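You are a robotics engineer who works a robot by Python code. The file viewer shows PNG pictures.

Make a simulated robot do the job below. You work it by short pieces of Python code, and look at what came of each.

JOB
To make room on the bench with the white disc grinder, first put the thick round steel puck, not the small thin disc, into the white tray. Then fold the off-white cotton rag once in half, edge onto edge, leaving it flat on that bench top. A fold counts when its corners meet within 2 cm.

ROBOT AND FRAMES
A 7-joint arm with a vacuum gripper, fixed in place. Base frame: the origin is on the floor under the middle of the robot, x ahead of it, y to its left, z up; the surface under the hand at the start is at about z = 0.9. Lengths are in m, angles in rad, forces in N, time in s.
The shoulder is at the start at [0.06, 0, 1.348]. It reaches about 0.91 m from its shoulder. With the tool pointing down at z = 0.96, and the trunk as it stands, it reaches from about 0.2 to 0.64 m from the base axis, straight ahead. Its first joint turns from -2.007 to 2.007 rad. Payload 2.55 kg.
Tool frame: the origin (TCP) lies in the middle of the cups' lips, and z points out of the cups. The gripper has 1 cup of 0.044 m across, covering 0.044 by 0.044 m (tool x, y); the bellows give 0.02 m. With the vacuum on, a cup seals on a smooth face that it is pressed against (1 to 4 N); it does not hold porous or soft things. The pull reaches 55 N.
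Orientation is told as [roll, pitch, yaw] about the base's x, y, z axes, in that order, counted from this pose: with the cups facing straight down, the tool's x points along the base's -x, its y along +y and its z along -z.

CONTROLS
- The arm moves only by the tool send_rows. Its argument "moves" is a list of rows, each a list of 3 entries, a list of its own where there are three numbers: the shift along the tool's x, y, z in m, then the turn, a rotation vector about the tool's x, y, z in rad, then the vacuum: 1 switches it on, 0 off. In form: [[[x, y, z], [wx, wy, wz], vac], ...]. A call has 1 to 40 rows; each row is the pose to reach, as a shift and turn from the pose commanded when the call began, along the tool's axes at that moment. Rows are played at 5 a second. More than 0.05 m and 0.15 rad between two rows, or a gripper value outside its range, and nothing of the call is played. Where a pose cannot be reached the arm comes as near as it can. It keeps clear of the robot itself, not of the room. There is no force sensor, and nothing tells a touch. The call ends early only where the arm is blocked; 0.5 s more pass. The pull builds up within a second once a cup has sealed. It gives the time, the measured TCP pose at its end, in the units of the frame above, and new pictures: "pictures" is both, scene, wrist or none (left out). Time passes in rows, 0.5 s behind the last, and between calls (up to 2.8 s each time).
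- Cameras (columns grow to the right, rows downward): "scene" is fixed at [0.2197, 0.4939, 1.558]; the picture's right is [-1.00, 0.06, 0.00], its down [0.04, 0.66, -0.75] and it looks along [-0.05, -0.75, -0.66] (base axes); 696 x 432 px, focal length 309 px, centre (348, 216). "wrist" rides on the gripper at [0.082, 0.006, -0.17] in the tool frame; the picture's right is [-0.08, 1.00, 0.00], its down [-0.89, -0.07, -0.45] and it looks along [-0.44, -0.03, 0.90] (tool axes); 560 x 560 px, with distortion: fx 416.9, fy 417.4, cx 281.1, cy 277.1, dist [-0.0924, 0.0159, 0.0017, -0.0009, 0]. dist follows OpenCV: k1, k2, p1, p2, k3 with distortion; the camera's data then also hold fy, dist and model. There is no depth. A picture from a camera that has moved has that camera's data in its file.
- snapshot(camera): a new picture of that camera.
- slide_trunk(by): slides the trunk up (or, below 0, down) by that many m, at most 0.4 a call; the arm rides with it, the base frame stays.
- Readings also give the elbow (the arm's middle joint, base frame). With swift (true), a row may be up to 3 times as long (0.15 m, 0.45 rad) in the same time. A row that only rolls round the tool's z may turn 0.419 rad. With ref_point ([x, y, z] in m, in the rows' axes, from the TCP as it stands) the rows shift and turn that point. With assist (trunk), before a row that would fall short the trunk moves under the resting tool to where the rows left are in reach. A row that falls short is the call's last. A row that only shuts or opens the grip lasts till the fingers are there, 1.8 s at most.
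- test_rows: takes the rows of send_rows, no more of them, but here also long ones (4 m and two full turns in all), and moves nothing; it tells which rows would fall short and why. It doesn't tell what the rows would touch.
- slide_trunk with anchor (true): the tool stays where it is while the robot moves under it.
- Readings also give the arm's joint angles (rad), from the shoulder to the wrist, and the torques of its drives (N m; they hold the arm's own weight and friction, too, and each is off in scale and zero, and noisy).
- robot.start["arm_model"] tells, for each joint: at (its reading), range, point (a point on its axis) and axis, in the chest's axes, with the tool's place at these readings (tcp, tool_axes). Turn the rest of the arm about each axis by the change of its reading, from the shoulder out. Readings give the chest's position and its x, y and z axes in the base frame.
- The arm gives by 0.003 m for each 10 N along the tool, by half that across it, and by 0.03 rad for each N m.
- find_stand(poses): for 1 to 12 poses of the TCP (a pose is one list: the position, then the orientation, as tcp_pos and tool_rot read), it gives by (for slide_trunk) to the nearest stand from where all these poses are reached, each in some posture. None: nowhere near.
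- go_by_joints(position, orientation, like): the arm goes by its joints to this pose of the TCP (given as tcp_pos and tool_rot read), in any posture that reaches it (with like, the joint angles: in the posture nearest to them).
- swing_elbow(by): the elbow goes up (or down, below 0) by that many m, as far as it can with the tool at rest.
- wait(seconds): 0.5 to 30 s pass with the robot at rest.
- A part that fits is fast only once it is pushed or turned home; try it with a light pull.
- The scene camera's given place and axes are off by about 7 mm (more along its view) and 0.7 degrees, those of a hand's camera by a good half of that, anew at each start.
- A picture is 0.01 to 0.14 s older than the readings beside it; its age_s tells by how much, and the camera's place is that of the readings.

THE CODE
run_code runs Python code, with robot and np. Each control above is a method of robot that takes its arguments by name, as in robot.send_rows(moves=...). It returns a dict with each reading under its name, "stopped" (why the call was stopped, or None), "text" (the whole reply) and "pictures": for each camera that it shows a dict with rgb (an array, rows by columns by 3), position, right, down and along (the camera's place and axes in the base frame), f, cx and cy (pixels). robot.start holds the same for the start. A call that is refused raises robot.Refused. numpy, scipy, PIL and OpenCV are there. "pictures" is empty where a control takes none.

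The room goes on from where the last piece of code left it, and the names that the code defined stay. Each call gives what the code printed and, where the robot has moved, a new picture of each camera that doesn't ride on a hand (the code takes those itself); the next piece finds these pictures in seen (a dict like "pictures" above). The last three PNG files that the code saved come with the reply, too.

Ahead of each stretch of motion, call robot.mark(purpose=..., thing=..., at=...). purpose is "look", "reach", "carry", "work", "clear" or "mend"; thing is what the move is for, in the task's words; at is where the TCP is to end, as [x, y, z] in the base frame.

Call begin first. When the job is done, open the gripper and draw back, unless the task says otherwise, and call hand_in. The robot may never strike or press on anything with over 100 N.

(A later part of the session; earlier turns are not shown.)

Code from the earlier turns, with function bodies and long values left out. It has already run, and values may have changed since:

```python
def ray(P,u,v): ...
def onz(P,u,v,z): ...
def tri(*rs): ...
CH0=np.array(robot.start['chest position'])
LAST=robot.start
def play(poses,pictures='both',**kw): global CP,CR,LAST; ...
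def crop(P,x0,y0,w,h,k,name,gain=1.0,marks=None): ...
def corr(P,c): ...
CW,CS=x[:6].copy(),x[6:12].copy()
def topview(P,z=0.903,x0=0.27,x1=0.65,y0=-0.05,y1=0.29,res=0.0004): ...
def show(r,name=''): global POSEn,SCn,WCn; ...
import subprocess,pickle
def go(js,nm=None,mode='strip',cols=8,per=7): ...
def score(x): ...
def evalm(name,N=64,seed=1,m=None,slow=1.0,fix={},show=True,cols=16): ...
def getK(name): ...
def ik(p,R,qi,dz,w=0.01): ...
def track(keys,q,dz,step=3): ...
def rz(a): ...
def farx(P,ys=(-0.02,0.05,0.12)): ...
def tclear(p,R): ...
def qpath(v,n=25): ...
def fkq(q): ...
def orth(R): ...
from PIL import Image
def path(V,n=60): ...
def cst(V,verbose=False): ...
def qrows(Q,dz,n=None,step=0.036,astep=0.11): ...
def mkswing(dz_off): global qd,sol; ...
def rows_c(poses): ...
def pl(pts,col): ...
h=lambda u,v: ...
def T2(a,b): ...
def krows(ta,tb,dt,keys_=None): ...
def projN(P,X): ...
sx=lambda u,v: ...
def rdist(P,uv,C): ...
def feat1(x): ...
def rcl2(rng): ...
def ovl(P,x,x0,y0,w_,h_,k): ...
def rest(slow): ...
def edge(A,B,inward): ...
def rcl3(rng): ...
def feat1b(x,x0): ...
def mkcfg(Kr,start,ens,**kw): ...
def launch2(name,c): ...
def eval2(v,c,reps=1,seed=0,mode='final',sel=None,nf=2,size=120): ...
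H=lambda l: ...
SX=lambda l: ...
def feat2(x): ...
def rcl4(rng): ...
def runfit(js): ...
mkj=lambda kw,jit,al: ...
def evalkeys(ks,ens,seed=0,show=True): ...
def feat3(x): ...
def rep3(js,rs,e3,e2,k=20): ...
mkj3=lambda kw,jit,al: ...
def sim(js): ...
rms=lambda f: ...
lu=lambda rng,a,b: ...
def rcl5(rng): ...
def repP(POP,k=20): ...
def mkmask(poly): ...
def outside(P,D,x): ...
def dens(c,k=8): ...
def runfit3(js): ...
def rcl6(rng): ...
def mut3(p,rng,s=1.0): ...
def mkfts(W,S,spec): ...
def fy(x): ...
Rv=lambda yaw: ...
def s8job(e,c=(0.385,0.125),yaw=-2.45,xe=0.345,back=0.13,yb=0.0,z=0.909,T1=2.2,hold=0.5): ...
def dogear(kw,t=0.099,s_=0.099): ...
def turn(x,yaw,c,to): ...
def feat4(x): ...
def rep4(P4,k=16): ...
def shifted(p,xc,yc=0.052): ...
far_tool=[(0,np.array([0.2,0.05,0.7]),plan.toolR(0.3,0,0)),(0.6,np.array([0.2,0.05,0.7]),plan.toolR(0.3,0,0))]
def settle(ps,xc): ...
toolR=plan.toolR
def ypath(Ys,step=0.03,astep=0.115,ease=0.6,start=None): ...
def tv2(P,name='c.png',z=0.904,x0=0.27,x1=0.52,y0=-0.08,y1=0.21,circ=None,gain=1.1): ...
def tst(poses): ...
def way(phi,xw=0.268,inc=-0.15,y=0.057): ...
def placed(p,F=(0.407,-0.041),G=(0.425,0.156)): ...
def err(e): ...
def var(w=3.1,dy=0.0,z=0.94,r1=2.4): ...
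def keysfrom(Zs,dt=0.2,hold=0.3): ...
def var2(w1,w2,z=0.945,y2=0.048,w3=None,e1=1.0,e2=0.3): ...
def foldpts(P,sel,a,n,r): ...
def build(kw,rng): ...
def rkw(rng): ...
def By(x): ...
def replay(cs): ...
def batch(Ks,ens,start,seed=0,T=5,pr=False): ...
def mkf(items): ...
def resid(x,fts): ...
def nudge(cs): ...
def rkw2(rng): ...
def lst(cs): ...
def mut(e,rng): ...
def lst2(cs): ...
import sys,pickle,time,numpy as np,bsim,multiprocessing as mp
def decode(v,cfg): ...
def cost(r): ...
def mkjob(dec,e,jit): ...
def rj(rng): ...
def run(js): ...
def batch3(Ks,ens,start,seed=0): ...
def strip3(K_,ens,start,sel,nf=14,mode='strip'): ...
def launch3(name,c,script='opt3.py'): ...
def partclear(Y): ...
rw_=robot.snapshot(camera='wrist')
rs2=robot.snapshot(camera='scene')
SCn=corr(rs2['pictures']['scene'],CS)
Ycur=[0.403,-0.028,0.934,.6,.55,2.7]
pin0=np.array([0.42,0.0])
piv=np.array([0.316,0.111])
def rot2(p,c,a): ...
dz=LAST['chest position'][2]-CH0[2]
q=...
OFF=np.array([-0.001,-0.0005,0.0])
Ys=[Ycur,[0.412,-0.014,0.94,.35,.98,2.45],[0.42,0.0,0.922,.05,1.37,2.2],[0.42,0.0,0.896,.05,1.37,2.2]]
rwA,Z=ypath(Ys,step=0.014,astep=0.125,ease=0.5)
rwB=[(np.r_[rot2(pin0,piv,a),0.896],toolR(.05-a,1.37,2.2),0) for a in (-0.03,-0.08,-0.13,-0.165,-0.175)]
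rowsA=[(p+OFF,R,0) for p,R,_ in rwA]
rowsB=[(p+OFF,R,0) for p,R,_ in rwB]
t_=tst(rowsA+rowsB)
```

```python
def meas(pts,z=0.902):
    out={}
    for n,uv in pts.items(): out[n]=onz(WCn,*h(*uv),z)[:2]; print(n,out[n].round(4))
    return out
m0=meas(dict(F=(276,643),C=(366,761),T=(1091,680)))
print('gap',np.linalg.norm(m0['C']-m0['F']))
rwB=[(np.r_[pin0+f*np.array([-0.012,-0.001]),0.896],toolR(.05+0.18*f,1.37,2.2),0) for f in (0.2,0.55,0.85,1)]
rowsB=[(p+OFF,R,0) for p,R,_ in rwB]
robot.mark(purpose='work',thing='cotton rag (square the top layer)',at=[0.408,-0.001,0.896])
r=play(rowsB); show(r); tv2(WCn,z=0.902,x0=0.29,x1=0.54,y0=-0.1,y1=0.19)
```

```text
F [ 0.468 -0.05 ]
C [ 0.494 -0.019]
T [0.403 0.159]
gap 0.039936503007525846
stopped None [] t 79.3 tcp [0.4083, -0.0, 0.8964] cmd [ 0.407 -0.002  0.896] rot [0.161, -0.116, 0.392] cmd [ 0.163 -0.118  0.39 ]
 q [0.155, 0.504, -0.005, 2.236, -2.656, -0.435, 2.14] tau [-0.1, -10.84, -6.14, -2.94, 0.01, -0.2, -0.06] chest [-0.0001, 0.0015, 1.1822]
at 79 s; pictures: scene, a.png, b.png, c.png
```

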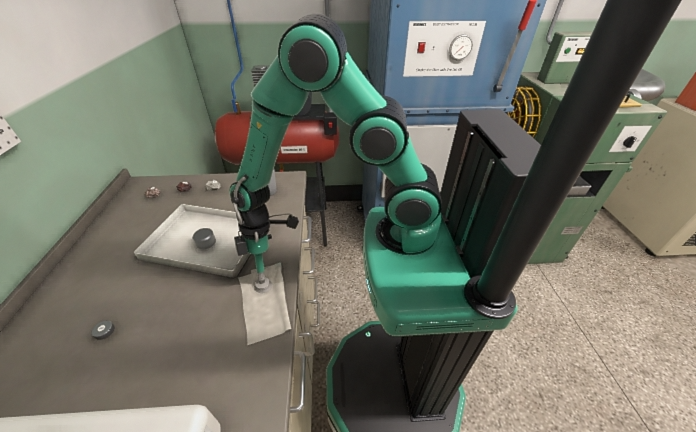

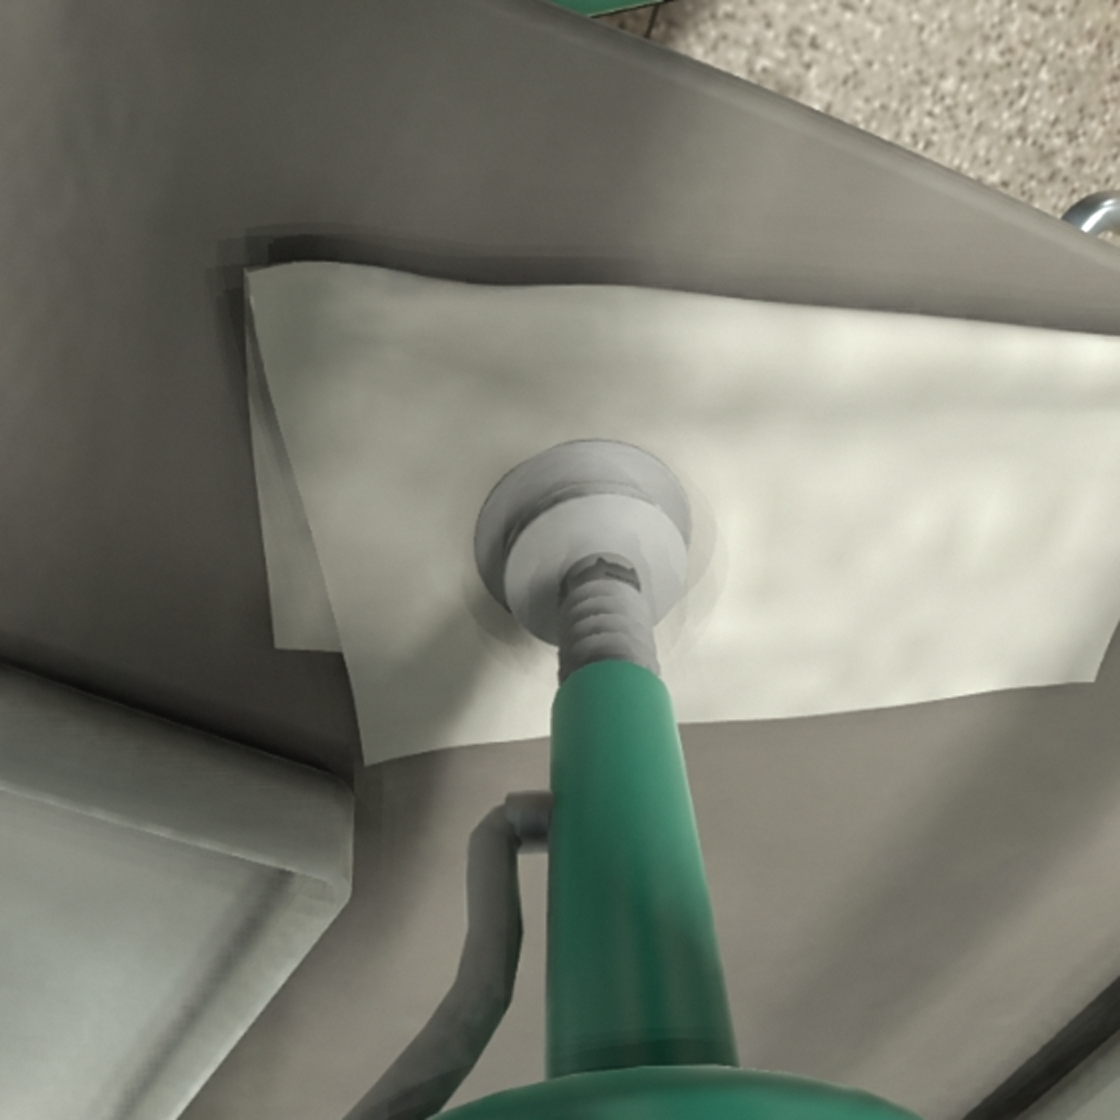

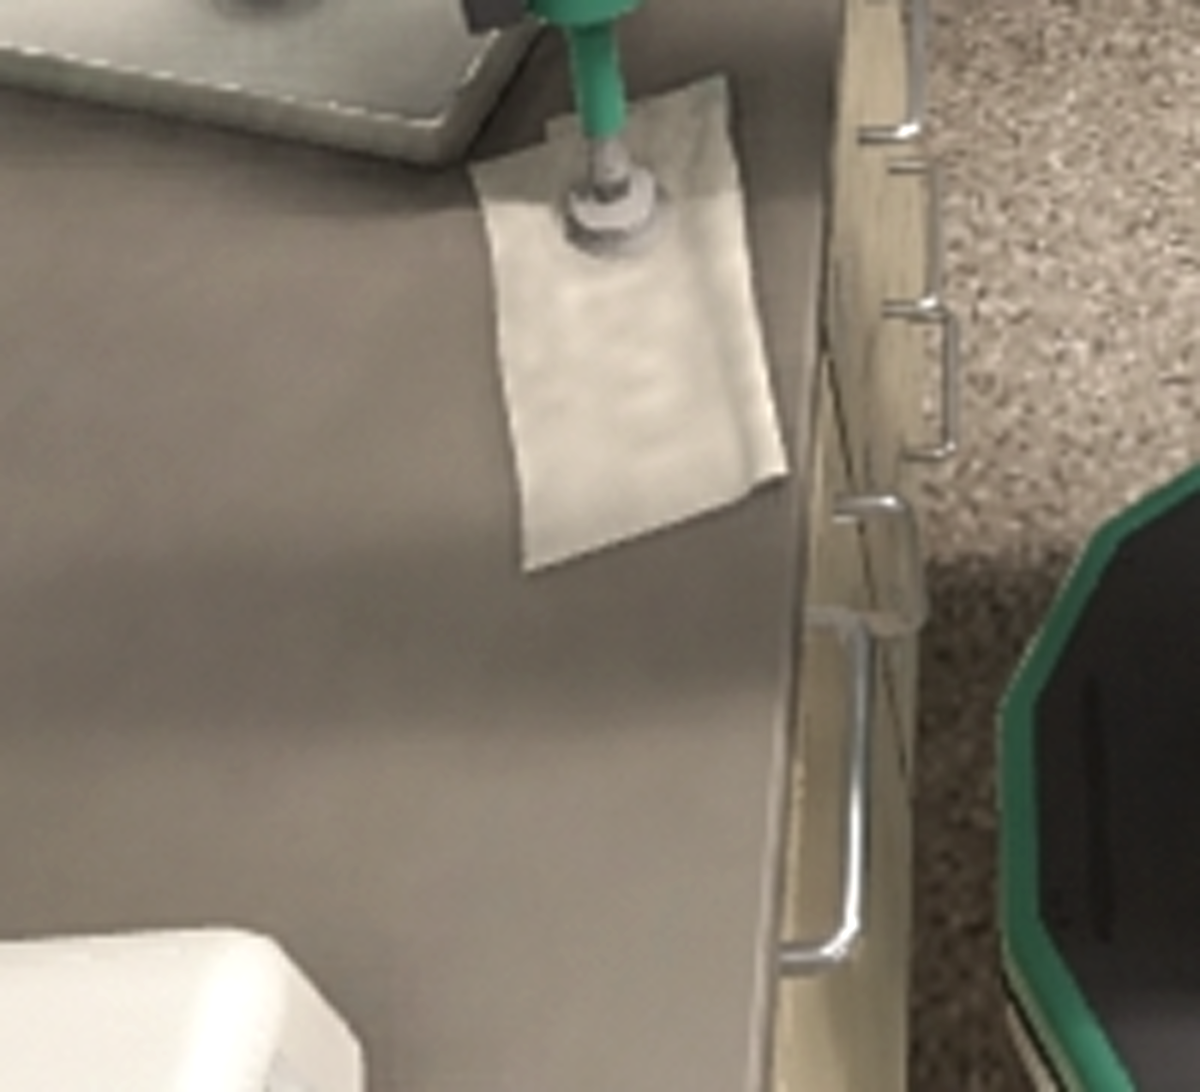

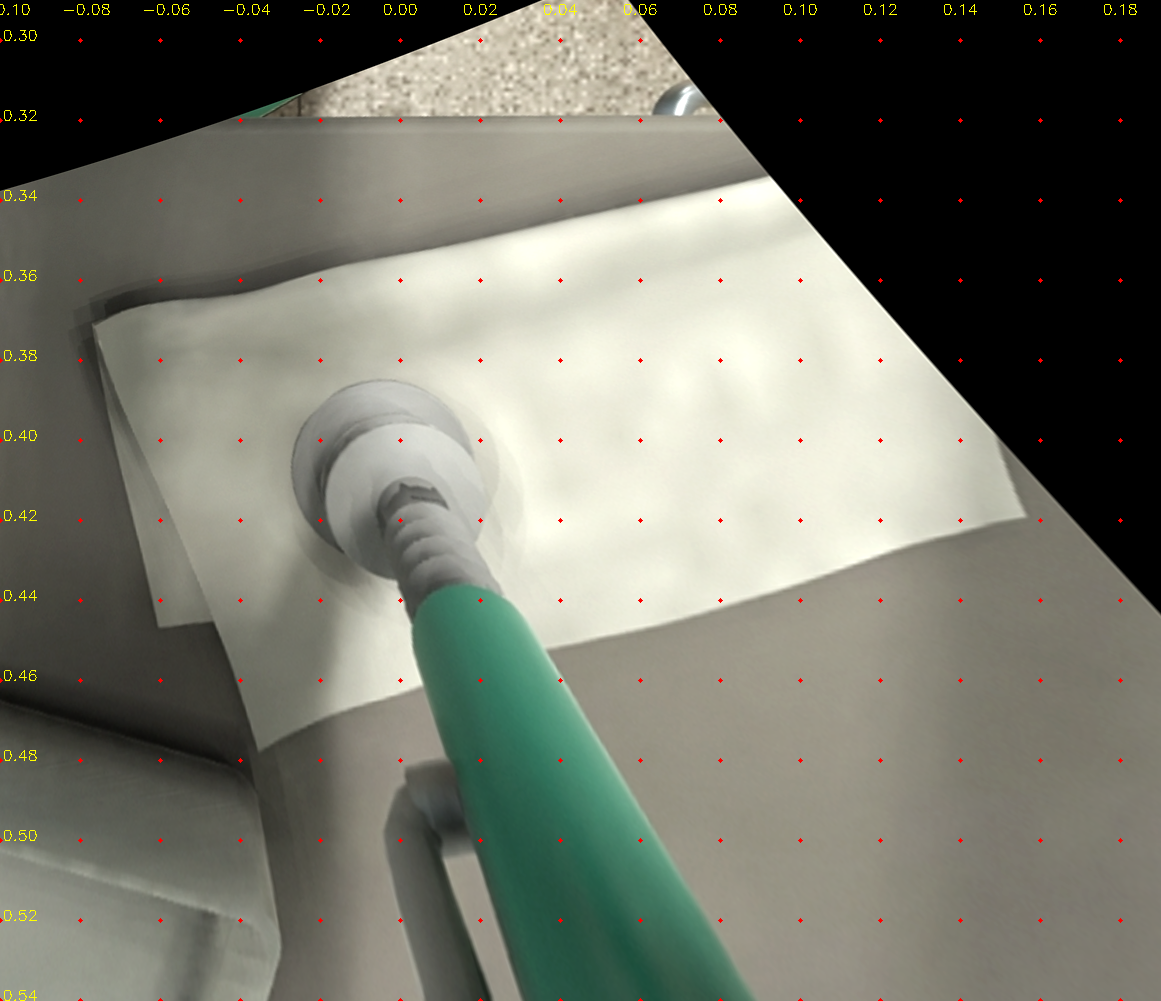

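```python
m1=meas(dict(F=(274,648),C=(365,766),T=(1094,682))); print('gap',np.linalg.norm(m1['C']-m1['F']))
Ys=[[0.408,-0.001,0.896,.23,1.37,2.2],[0.42,0.07,0.896,.49,1.37,2.2]]
rw,Z=ypath(Ys,step=0.016,astep=0.07,ease=0.7); print(Z.round(3))
rows=[(p+OFF,R,0) for p,R,_ in rw]; t_=tst(rows); print(t_)
q=np.array(LAST['joint angles']); dz=LAST['chest position'][2]-CH0[2]
for p,R,_ in rw: q,e=ik(p,R,q,dz)
print(q.round(2))
if t_.startswith('every') and abs(q[4])<2.84:
    robot.mark(purpose='carry',thing='cotton rag (clear of the tray and the edge)',at=[0.42,0.07,0.896])
    r=play(rows); show(r); tv2(WCn,z=0.902,x0=0.30,x1=0.55,y0=-0.05,y1=0.24)
```

```text
F [ 0.447 -0.061]
C [ 0.478 -0.035]
T [0.419 0.157]
gap 0.039966682506363364
[[0.409 0.006 0.896 0.256 1.37  2.2  ]
 [0.411 0.019 0.896 0.303 1.37  2.2  ]
 [0.414 0.034 0.896 0.36  1.37  2.2  ]
 [0.417 0.05  0.896 0.417 1.37  2.2  ]
 [0.419 0.063 0.896 0.464 1.37  2.2  ]
 [0.42  0.07  0.896 0.49  1.37  2.2  ]]
every row is in reach
[-0.07  0.5  -0.02  2.26 -2.6  -0.33  2.56]
stopped None [] t 80.9 tcp [0.4212, 0.0708, 0.8961] cmd [0.419 0.07  0.896] rot [0.156, -0.113, 0.132] cmd [ 0.163 -0.118  0.13 ]
 q [-0.07, 0.504, -0.014, 2.253, -2.616, -0.333, 2.578] tau [-0.13, -10.79, -5.69, -2.84, 0.22, -0.2, -0.1] chest [-0.0001, 0.0019, 1.1822]
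at 81 s; pictures: scene, a.png, b.png, c.png
```

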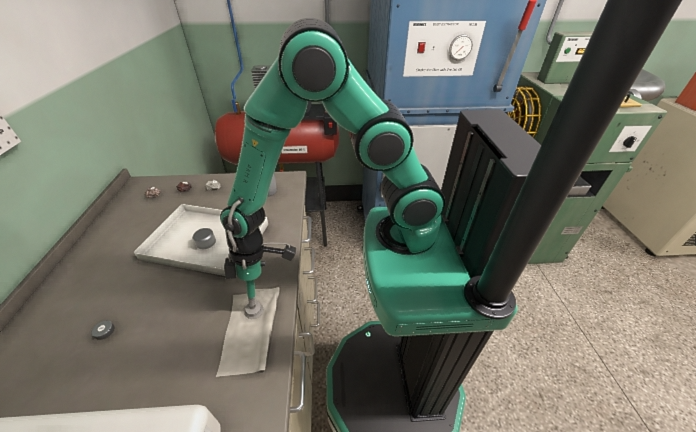

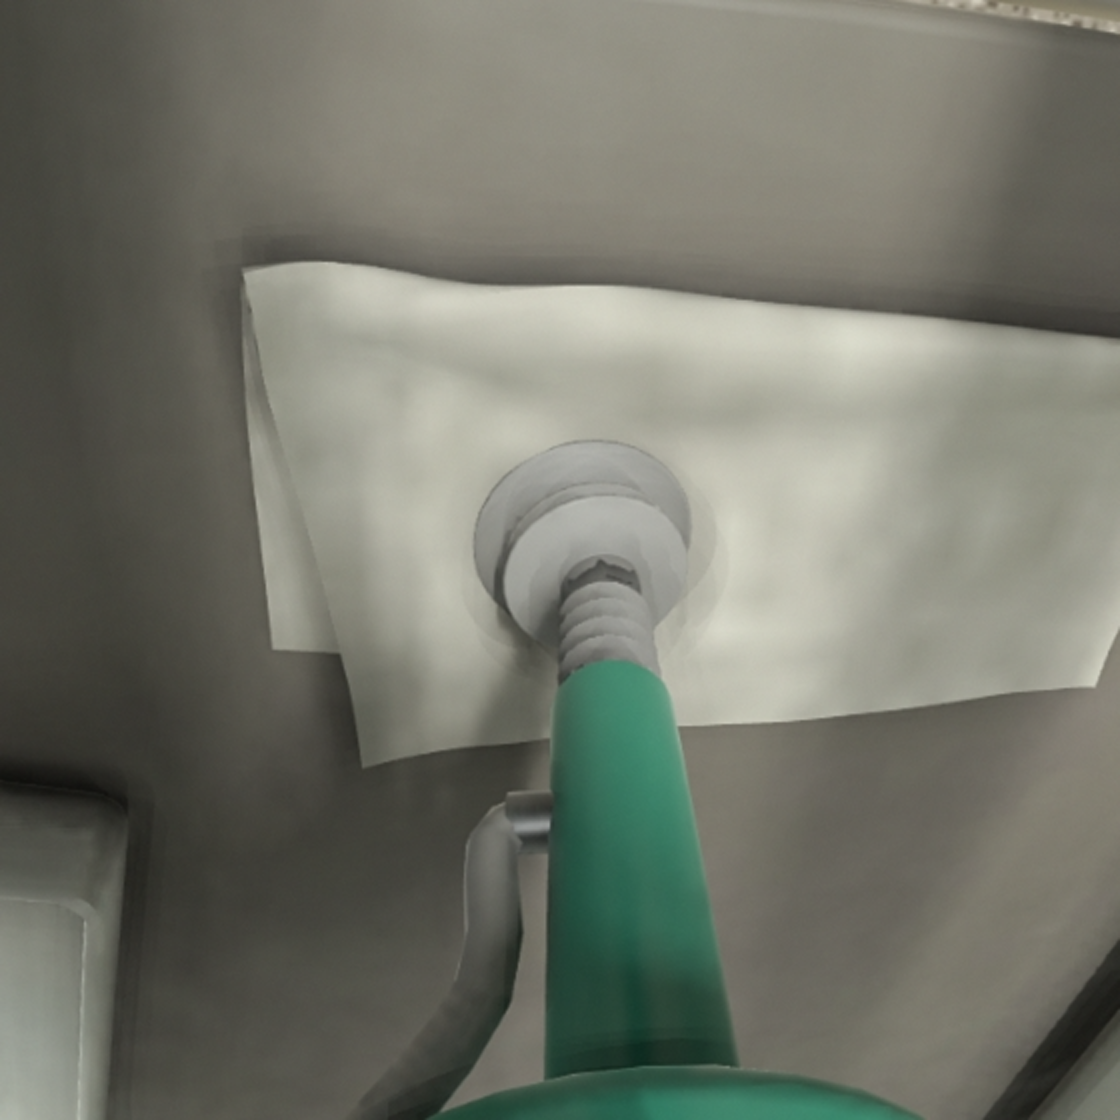

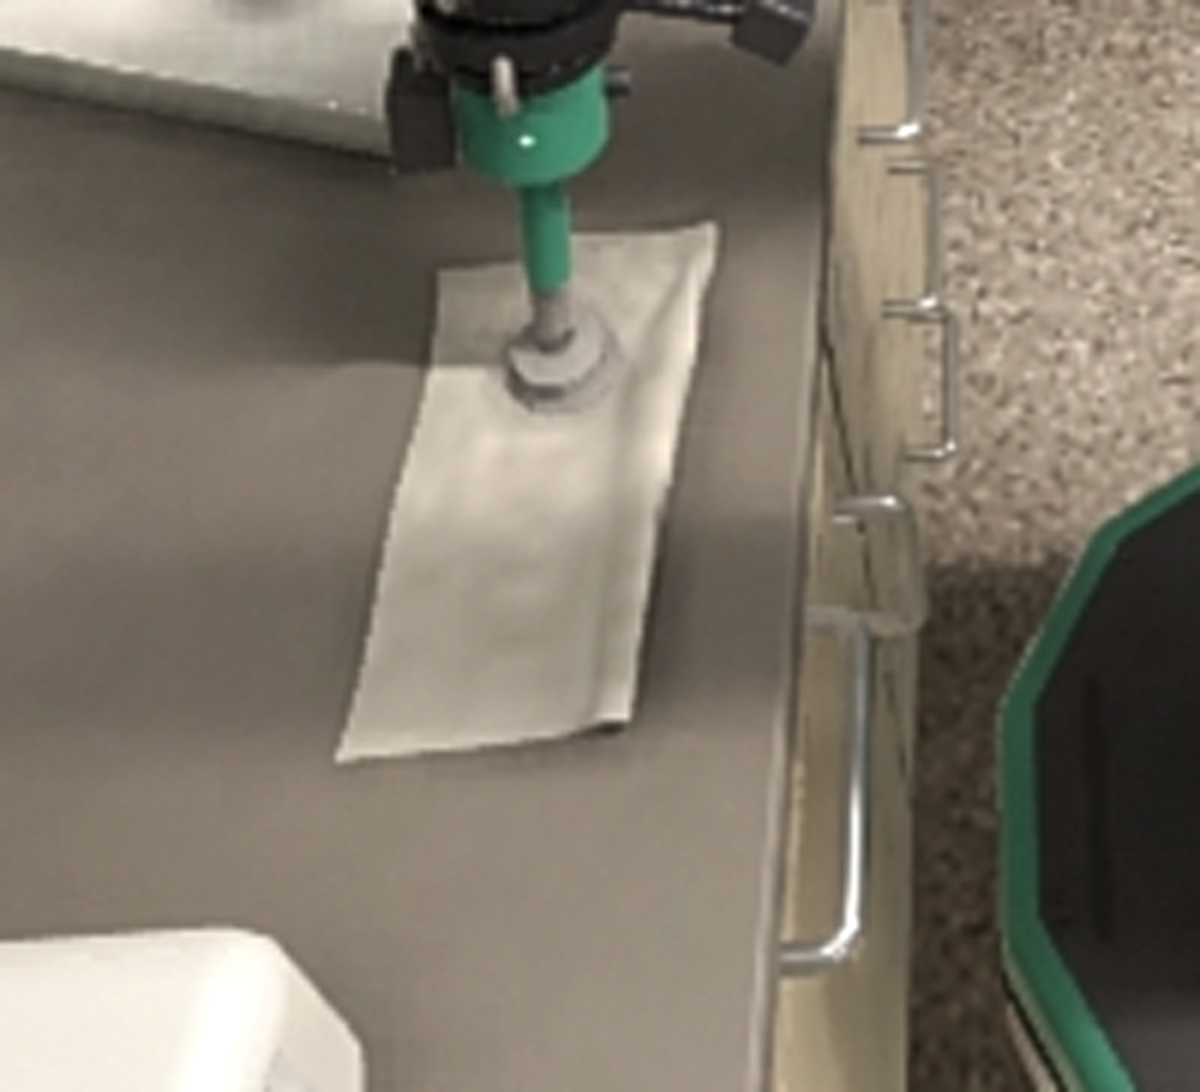

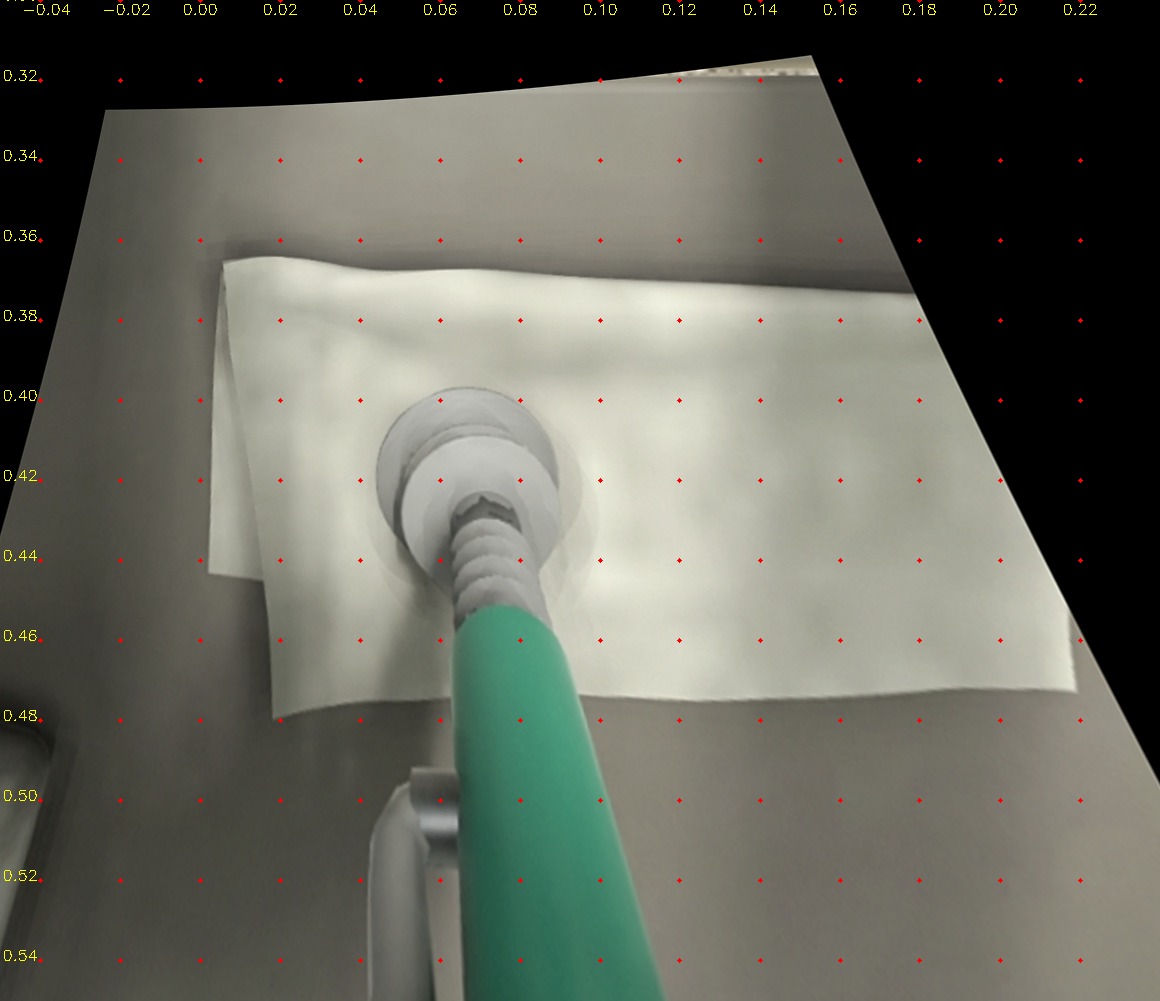

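```python
t0=time.time()
m2=meas(dict(F=(272,649),C=(362,768),T=(1096,687),A=(243,268)))
def buildflat(kw,rng):
    X=bsim.mesh(kw['n'],kw['flip'],kw['warp'])[1]; W=X[:,0].max(); F=np.array([0.443,0.003]); a=0.095; ev=np.array([np.sin(a),np.cos(a)]); eu=np.array([np.cos(a),-np.sin(a)])
    P=np.c_[F+(X[:,:1]-W)*eu+X[:,1:2]*ev,np.full(len(X),0.9015)]; r=0.003; b=0.018; n=-np.array([np.cos(b),-np.sin(b)])
    P,s=foldpts(P,np.ones(len(P),bool),np.array([0.363+np.pi*r/2,0.02]),n,r)
    return (P+rng.normal(0,1e-4,P.shape)).reshape(kw['n'],kw['n'],3)
rng=np.random.default_rng(11); FL=[]
for i in range(32):
    kw=rkw(rng); kw.update(n=int(rng.choice([11,13,15,17,19])),c=float(rng.uniform(0.010,0.017)),km=float(np.exp(rng.uniform(np.log(80),np.log(500)))),mub=float(rng.uniform(0.4,0.6))); kw['muc']=kw['mub']*float(rng.uniform(1.05,2.0))
    FL.append(dict(kw=kw,x=buildflat(kw,rng)))
rs0=sim([dict(x=e['x'],kw=dict(e['kw'],damp=25),keys=far_tool,nf=2) for e in FL])
for e,r_ in zip(FL,rs0): e['x']=x=r_['x']; e['err']=np.linalg.norm(x[0,0,:2]-x[-1,0,:2]-[0.037,0.016])+0.5*abs(x[...,2].max()-0.91)
FL.sort(key=lambda e:e['err']); FL=FL[:16]
for e in FL: x=e['x']; print(e['kw']['n'],e['kw']['flip'],e['kw']['warp'],round(e['kw']['c'],4),round(e['kw']['muc']/e['kw']['mub'],2),(x[0,0]-x[-1,0]).round(3),(x[0,-1]-x[-1,-1]).round(3),x[...,2].max().round(3))
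def pushjob(e,v0,v1,d,yaw,T):
    x=e['x']; n=len(x); l=0.198/(n-1); pin=[j for j in range(n) if v0-1e-6<=j*l<=v1+1e-6]; p0=x[0,pin].mean(0)+[0.012,0,0.003]; p0[2]=0.906
    ks=[]
    for t in np.linspace(0,1,11):
        f=3*t*t-2*t**3; ks.append((0.1+t*T,p0+np.r_[d,0]*f,toolR(-yaw*f,np.pi/2,0)))
    ks=[(0,)+ks[0][1:]]+ks+[(ks[-1][0]+0.2,)+ks[-1][1:]]
    return dict(x=x,kw=dict(e['kw'],parts=e['kw']['parts']+[0,-0.05,-0.05,0,0]),keys=ks,pin=pin,nf=2,sig=8,o=(0.41,0.11,0.91),size=120,span=0.26)
def rep(rs):
    d0=np.array([r_['x'][0,0,:2]-r_['x'][-1,0,:2] for r_ in rs]); d1=np.array([r_['x'][0,-1,:2]-r_['x'][-1,-1,:2] for r_ in rs])
    print(' near',(100*np.linalg.norm(d0,axis=1)).round(1),d0.mean(0).round(3),'\n far ',(100*np.linalg.norm(d1,axis=1)).round(1),d1.mean(0).round(3),'\n zmax',np.array([1000*(r_['x'][...,2].max()-0.9) for r_ in rs]).round(),'F',np.mean([r_['x'][-1,0,:2] for r_ in rs],0).round(3),flush=True)
print(time.time()-t0)
for a in [(0,0.022,(-0.028,-0.014),-0.12,1.0),(0.05,0.075,(-0.022,-0.016),-0.12,1.0),(0,0.022,(-0.028,-0.014),-0.12,0.2)]:
    print(a); rs_=go([pushjob(e,*a) for e in FL],[(f"n{e['kw']['n']} w{e['kw']['warp']}",) for e in FL],mode='final',cols=16); rep(rs_)
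    im=Image.open('a.png'); IM=np.array(im) if a[0]==0 and a[-1]==1 else np.vstack([IM,np.array(im)])
Image.fromarray(IM).save('a.png'); print(time.time()-t0)
```

```text
F [0.443 0.002]
C [0.48  0.018]
T [0.473 0.22 ]
A [0.365 0.006]
19 2 0 0.0122 1.18 [ 0.037  0.015 -0.   ] [0.006 0.015 0.   ] 0.912
19 3 0 0.0154 1.13 [ 0.037  0.015 -0.   ] [0.006 0.015 0.   ] 0.912
19 3 0 0.0113 1.56 [ 0.037  0.015 -0.   ] [0.006 0.015 0.   ] 0.912
19 3 0 0.0158 1.23 [ 0.037  0.014 -0.   ] [0.006 0.015 0.   ] 0.912
17 1 0 0.0157 1.81 [0.035 0.014 0.   ] [0.005 0.015 0.   ] 0.913
17 2 0 0.0145 1.47 [0.036 0.013 0.   ] [0.005 0.014 0.   ] 0.913
17 3 0 0.0167 1.4 [ 0.035  0.014 -0.   ] [0.005 0.015 0.   ] 0.914
17 3 0 0.0105 1.52 [0.036 0.013 0.   ] [0.005 0.014 0.   ] 0.913
17 3 0 0.0135 1.11 [0.035 0.014 0.   ] [0.005 0.015 0.   ] 0.914
13 1 0 0.0156 1.4 [0.037 0.015 0.   ] [0.003 0.016 0.   ] 0.917
17 3 0 0.0168 1.4 [ 0.035  0.014 -0.   ] [0.005 0.015 0.   ] 0.913
15 3 0 0.0107 1.62 [0.036 0.013 0.   ] [0.004 0.014 0.   ] 0.915
13 3 0 0.0159 1.81 [0.036 0.014 0.   ] [0.002 0.017 0.   ] 0.917
13 3 0 0.0118 1.99 [0.037 0.014 0.   ] [0.002 0.016 0.   ] 0.917
13 3 0 0.0111 1.2 [0.037 0.014 0.   ] [0.002 0.016 0.   ] 0.917
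13 2 0 0.0118 1.63 [0.037 0.014 0.   ] [0.002 0.016 0.   ] 0.917
13.387709856033325
(0, 0.022, (-0.028, -0.014), -0.12, 1.0)
s 14
 near [2.4 2.7 1.9 2.6 3.  2.7 3.  2.9 2.7 3.5 2.8 3.1 3.7 2.2 2.1 3.7] [0.027 0.009] 
 far  [1.3 1.4 1.5 1.3 1.5 1.2 1.4 1.3 1.2 1.3 1.4 1.2 1.5 1.4 1.3 1.4] [0.007 0.011] 
 zmax [12. 12. 12. 12. 13. 13. 13. 13. 14. 17. 13. 15. 17. 17. 17. 17.] F [0.442 0.003]
(0.05, 0.075, (-0.022, -0.016), -0.12, 1.0)
s 15
 near [2.5 2.6 3.7 2.6 2.9 2.7 2.8 0.6 1.3 0.2 2.8 2.1 3.8 3.7 3.5 2.2] [0.024 0.007] 
 far  [1.3 1.4 1.5 1.2 1.4 1.1 1.2 1.2 0.9 0.2 1.2 1.1 1.6 1.4 1.3 1.2] [0.007 0.009] 
 zmax [12. 12. 12. 12. 13. 13. 14. 15. 14.  3. 13. 15. 17. 17. 17. 17.] F [0.442 0.003]
(0, 0.022, (-0.028, -0.014), -0.12, 0.2)
s 11
 near [2.4 2.6 3.  2.7 3.  2.7 3.  2.7 2.5 3.1 2.8 1.5 2.4 2.2 2.2 3.7] [0.025 0.008] 
 far  [1.3 1.4 1.5 1.4 1.5 1.2 1.4 1.3 1.3 1.2 1.4 1.2 1.4 1.4 1.2 1.3] [0.008 0.01 ] 
 zmax [11. 12. 12. 12. 13. 13. 13. 13. 13. 17. 13. 15. 17. 17. 17. 17.] F [0.443 0.003]
52.57289695739746
at 81 s; pictures: a.png
```

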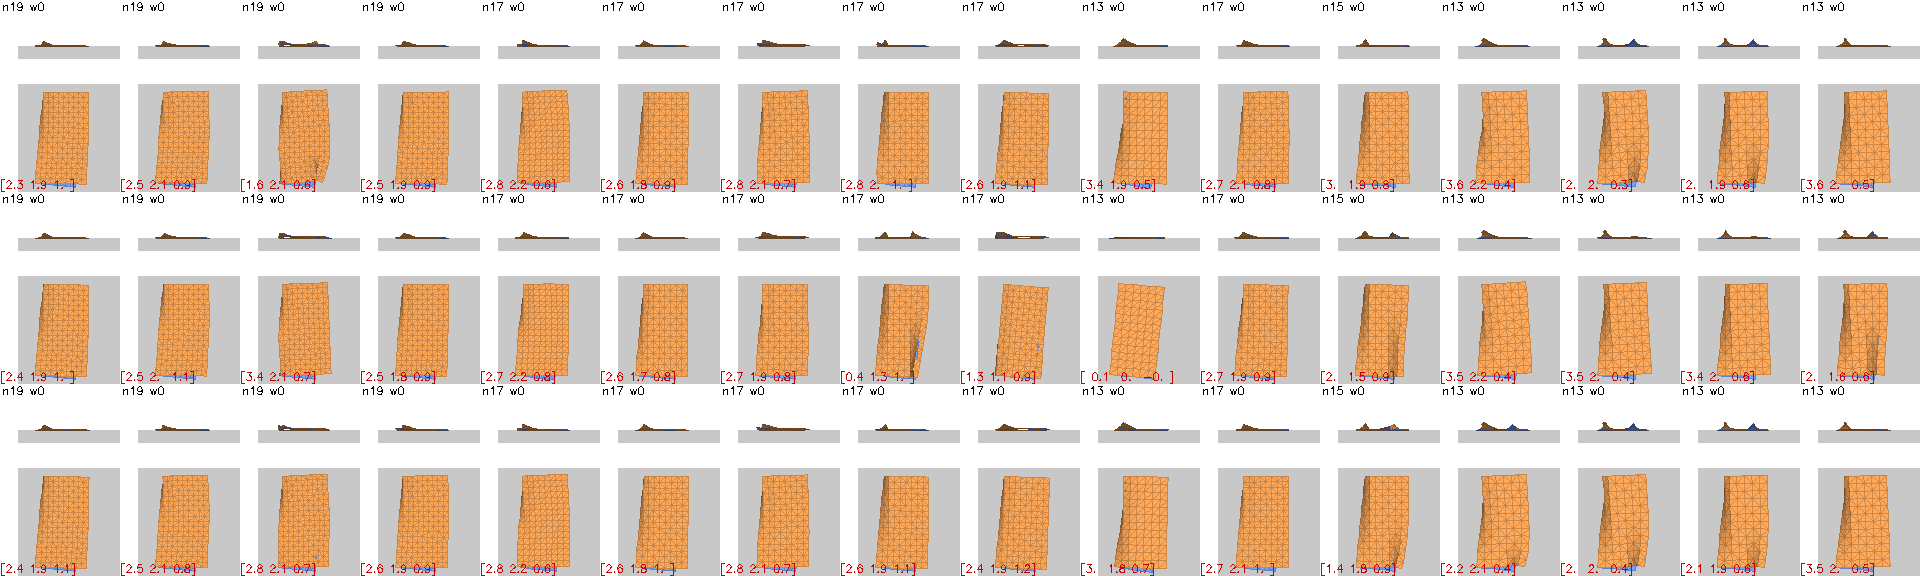

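```python
open('work4.py','w').write('''
import os
os.environ['OMP_NUM_THREADS']='1';os.environ['OPENBLAS_NUM_THREADS']='1'
import sys,pickle,numpy as np,bsim,multiprocessing as mp
def job(js):
    s=bsim.Sim([j['kw'] for j in js]); s.x=np.concatenate([j['x'].reshape(-1,3) for j in js]); pl=js[0]['plan']; P,R,Cp,Sl,Md=pl; B=len(js); sn=[]
    an={}; nf=js[0].get('nf',2); at=set(np.linspace(0,len(P)-3,nf).astype(int)//2*2); top=s.X[:,0]<0.1; rho=np.maximum(0.72*s.l[s.ve],js[0].get('rho',0.008))
    for it in range(0,len(P)-2,2):
        if Md[it]:
            d=np.linalg.norm(s.x[:,:2]-Cp[it],axis=1); m=(d<rho)&(s.x[:,2]<0.9075)
            if Md[it]==1: m&=top
            an={i:an.get(i,s.x[i].copy())+Sl[it] for i in np.nonzero(m)[0]}
        else: an={}
        s.pin=(np.array(list(an)),np.array(list(an.values())),None) if an else None
        if it in at: sn.append((s.x.copy(),(P[it],R[it])))
        s.run((np.repeat(P[it:it+3,None],B,1),np.repeat(R[it:it+3,None],B,1)),2)
    s.pin=None; s.run(None,100); sn.append((s.x.copy(),None)); out=[]
    for b,j in enumerate(js): out.append(dict(x=s.get(b).copy(),im=np.hstack([bsim.draw(j['kw'],s.get(b,x),t,j.get('size',120),(0.41,0.11,0.91),0.24) for x,t in sn])))
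    return out
if __name__=='__main__':
    js=pickle.load(open(sys.argv[1],'rb')); h=min(16,(len(js)+1)//2)
    with mp.Pool(2) as p: r=p.map(job,[js[i:i+h] for i in range(0,len(js),h)],1)
    pickle.dump(sum(r,[]),open(sys.argv[2],'wb'))
''')
def ironplan(c0,segs,inc=0.9,phi0=0.1):
    # segs: ('s',dx,dy) slide, ('r',length,phi_end) roll
    c=np.array(c0,float); phi=phi0; roll=0.3; P=[];R=[];Cp=[];Sl=[];Md=[]
    def add(z,sl,md):
        xx=toolR(phi,inc,0)[:,0]; P.append(np.r_[c,z]+0.022*xx); R.append(toolR(phi,inc,roll)); Cp.append(c.copy()); Sl.append(np.r_[sl*2,0]); Md.append(md)
    for i in range(10): add(0.903,np.zeros(2),1)
    for sg in segs:
        if sg[0]=='s':
            n=100
            for i in range(n): c=c+np.array(sg[1:3])/n; add(0.903,np.array(sg[1:3])/n,1)
        else:
            n=int(sg[1]/0.05/0.005); dp=(sg[2]-phi)/n
            for i in range(n): phi+=dp; c=c-sg[1]/n*np.array([np.cos(phi),-np.sin(phi)]); roll+=sg[1]/n/0.022; add(0.905,np.zeros(2),2)
    for i in range(40): add(0.905+i*0.0008,np.zeros(2),0)
    return tuple(np.array(a) for a in (P,R,Cp,Sl,Md))
def iron(pl,ens,nf=1,size=120):
    js=[dict(x=e['x'],kw=e['kw'],plan=pl,nf=nf,size=size) for e in ens]; pickle.dump(js,open('jobs.pkl','wb')); o=subprocess.run([sys.executable,'work4.py','jobs.pkl','res.pkl'],capture_output=True,text=True)
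    if o.returncode: print(o.stderr[-1500:])
    rs=pickle.load(open('res.pkl','rb')); rep(rs); return rs
t0=time.time(); print(np.mean([e['x'][0,0] for e in FL],0))
rs_=iron(ironplan((0.474,0.026),[('s',-0.024,-0.014),('r',0.075,0.1)]),FL,nf=12,size=145)
Image.fromarray(np.vstack([rs_[i]['im'] for i in (0,2,4,7,12,14)])).save('a.png')
Image.fromarray(np.hstack([r_['im'][:,-145:] for r_ in rs_[:13]])).save('b.png'); print(time.time()-t0)
```

```text
[0.479 0.017 0.901]
 near [2.3 2.4 3.  2.4 2.8 2.6 2.7 2.6 1.7 2.1 2.6 2.8 3.5 3.6 3.4 3.5] [0.027 0.006] 
 far  [1.4 1.4 1.5 1.3 1.4 1.3 1.3 1.3 1.5 1.1 1.4 1.2 1.3 1.3 1.2 1.3] [0.01  0.008] 
 zmax [11. 12. 12. 12. 13. 13. 14. 12. 13. 17. 13. 15. 17. 17. 17. 17.] F [0.442 0.003]
27.56461787223816
at 81 s; pictures: a.png, b.png
```

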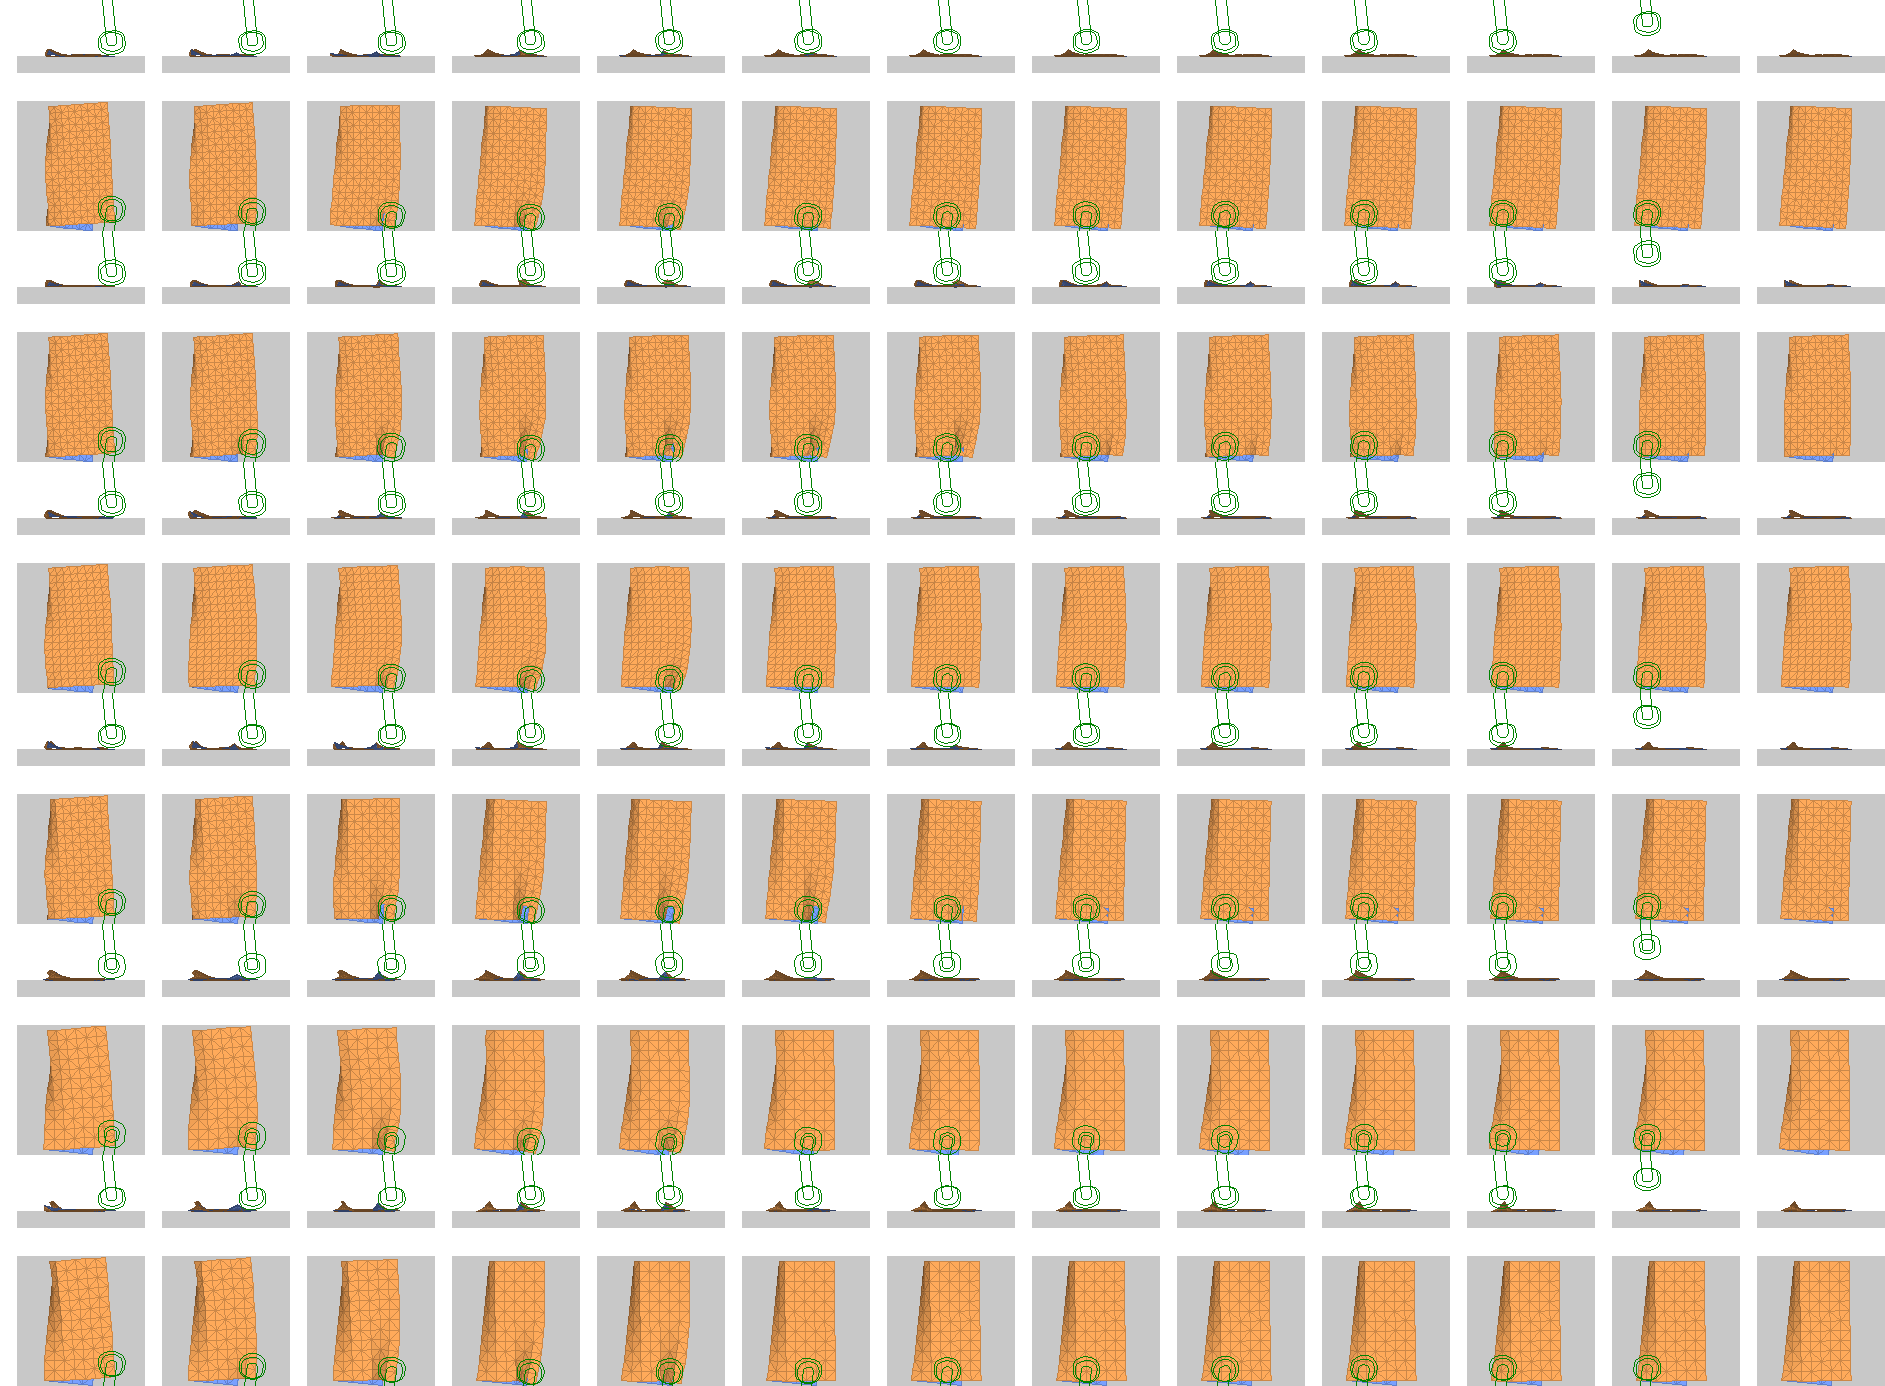

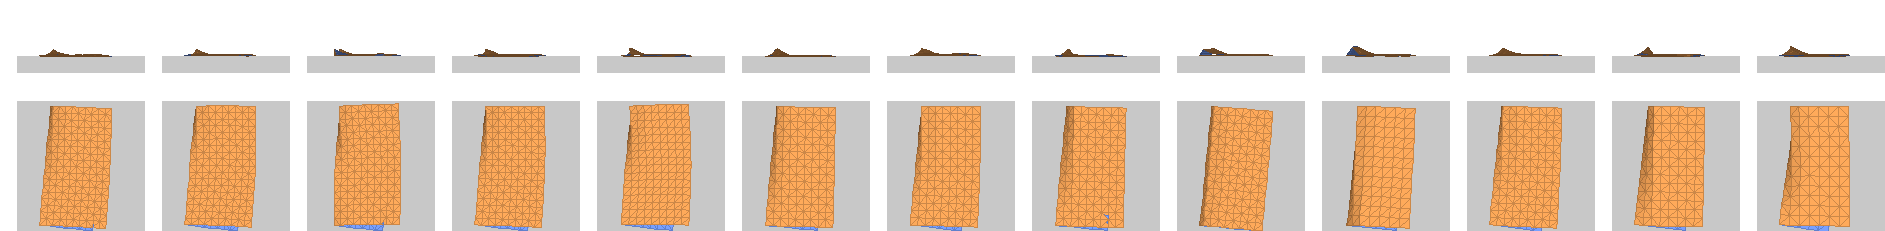

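```python
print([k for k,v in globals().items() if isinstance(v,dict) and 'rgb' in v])
W0=robot.start['pictures']
S0=corr(W0['scene'],CS); tv2(S0,name='a.png',z=0.902,x0=0.30,x1=0.62,y0=-0.08,y1=0.26)
tv=topview(WCn,z=0.903,x0=0.35,x1=0.50,y0=-0.02,y1=0.24,res=0.0002).astype(float).mean(2)
from scipy.ndimage import gaussian_filter as gf
hp=(gf(tv,3)-gf(tv,40))*14+128; Image.fromarray(np.clip(hp,0,255).astype(np.uint8)).save('b.png')
Image.fromarray(W0['wrist']['rgb']).resize((1120,1120),Image.LANCZOS).save('c.png')
```

```text
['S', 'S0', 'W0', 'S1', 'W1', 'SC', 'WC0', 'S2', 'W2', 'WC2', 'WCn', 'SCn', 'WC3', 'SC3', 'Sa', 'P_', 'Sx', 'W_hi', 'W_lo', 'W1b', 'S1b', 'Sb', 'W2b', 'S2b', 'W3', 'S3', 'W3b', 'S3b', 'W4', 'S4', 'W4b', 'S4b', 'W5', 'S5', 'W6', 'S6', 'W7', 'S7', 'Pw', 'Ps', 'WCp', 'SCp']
at 81 s; pictures: a.png, b.png, c.png
```

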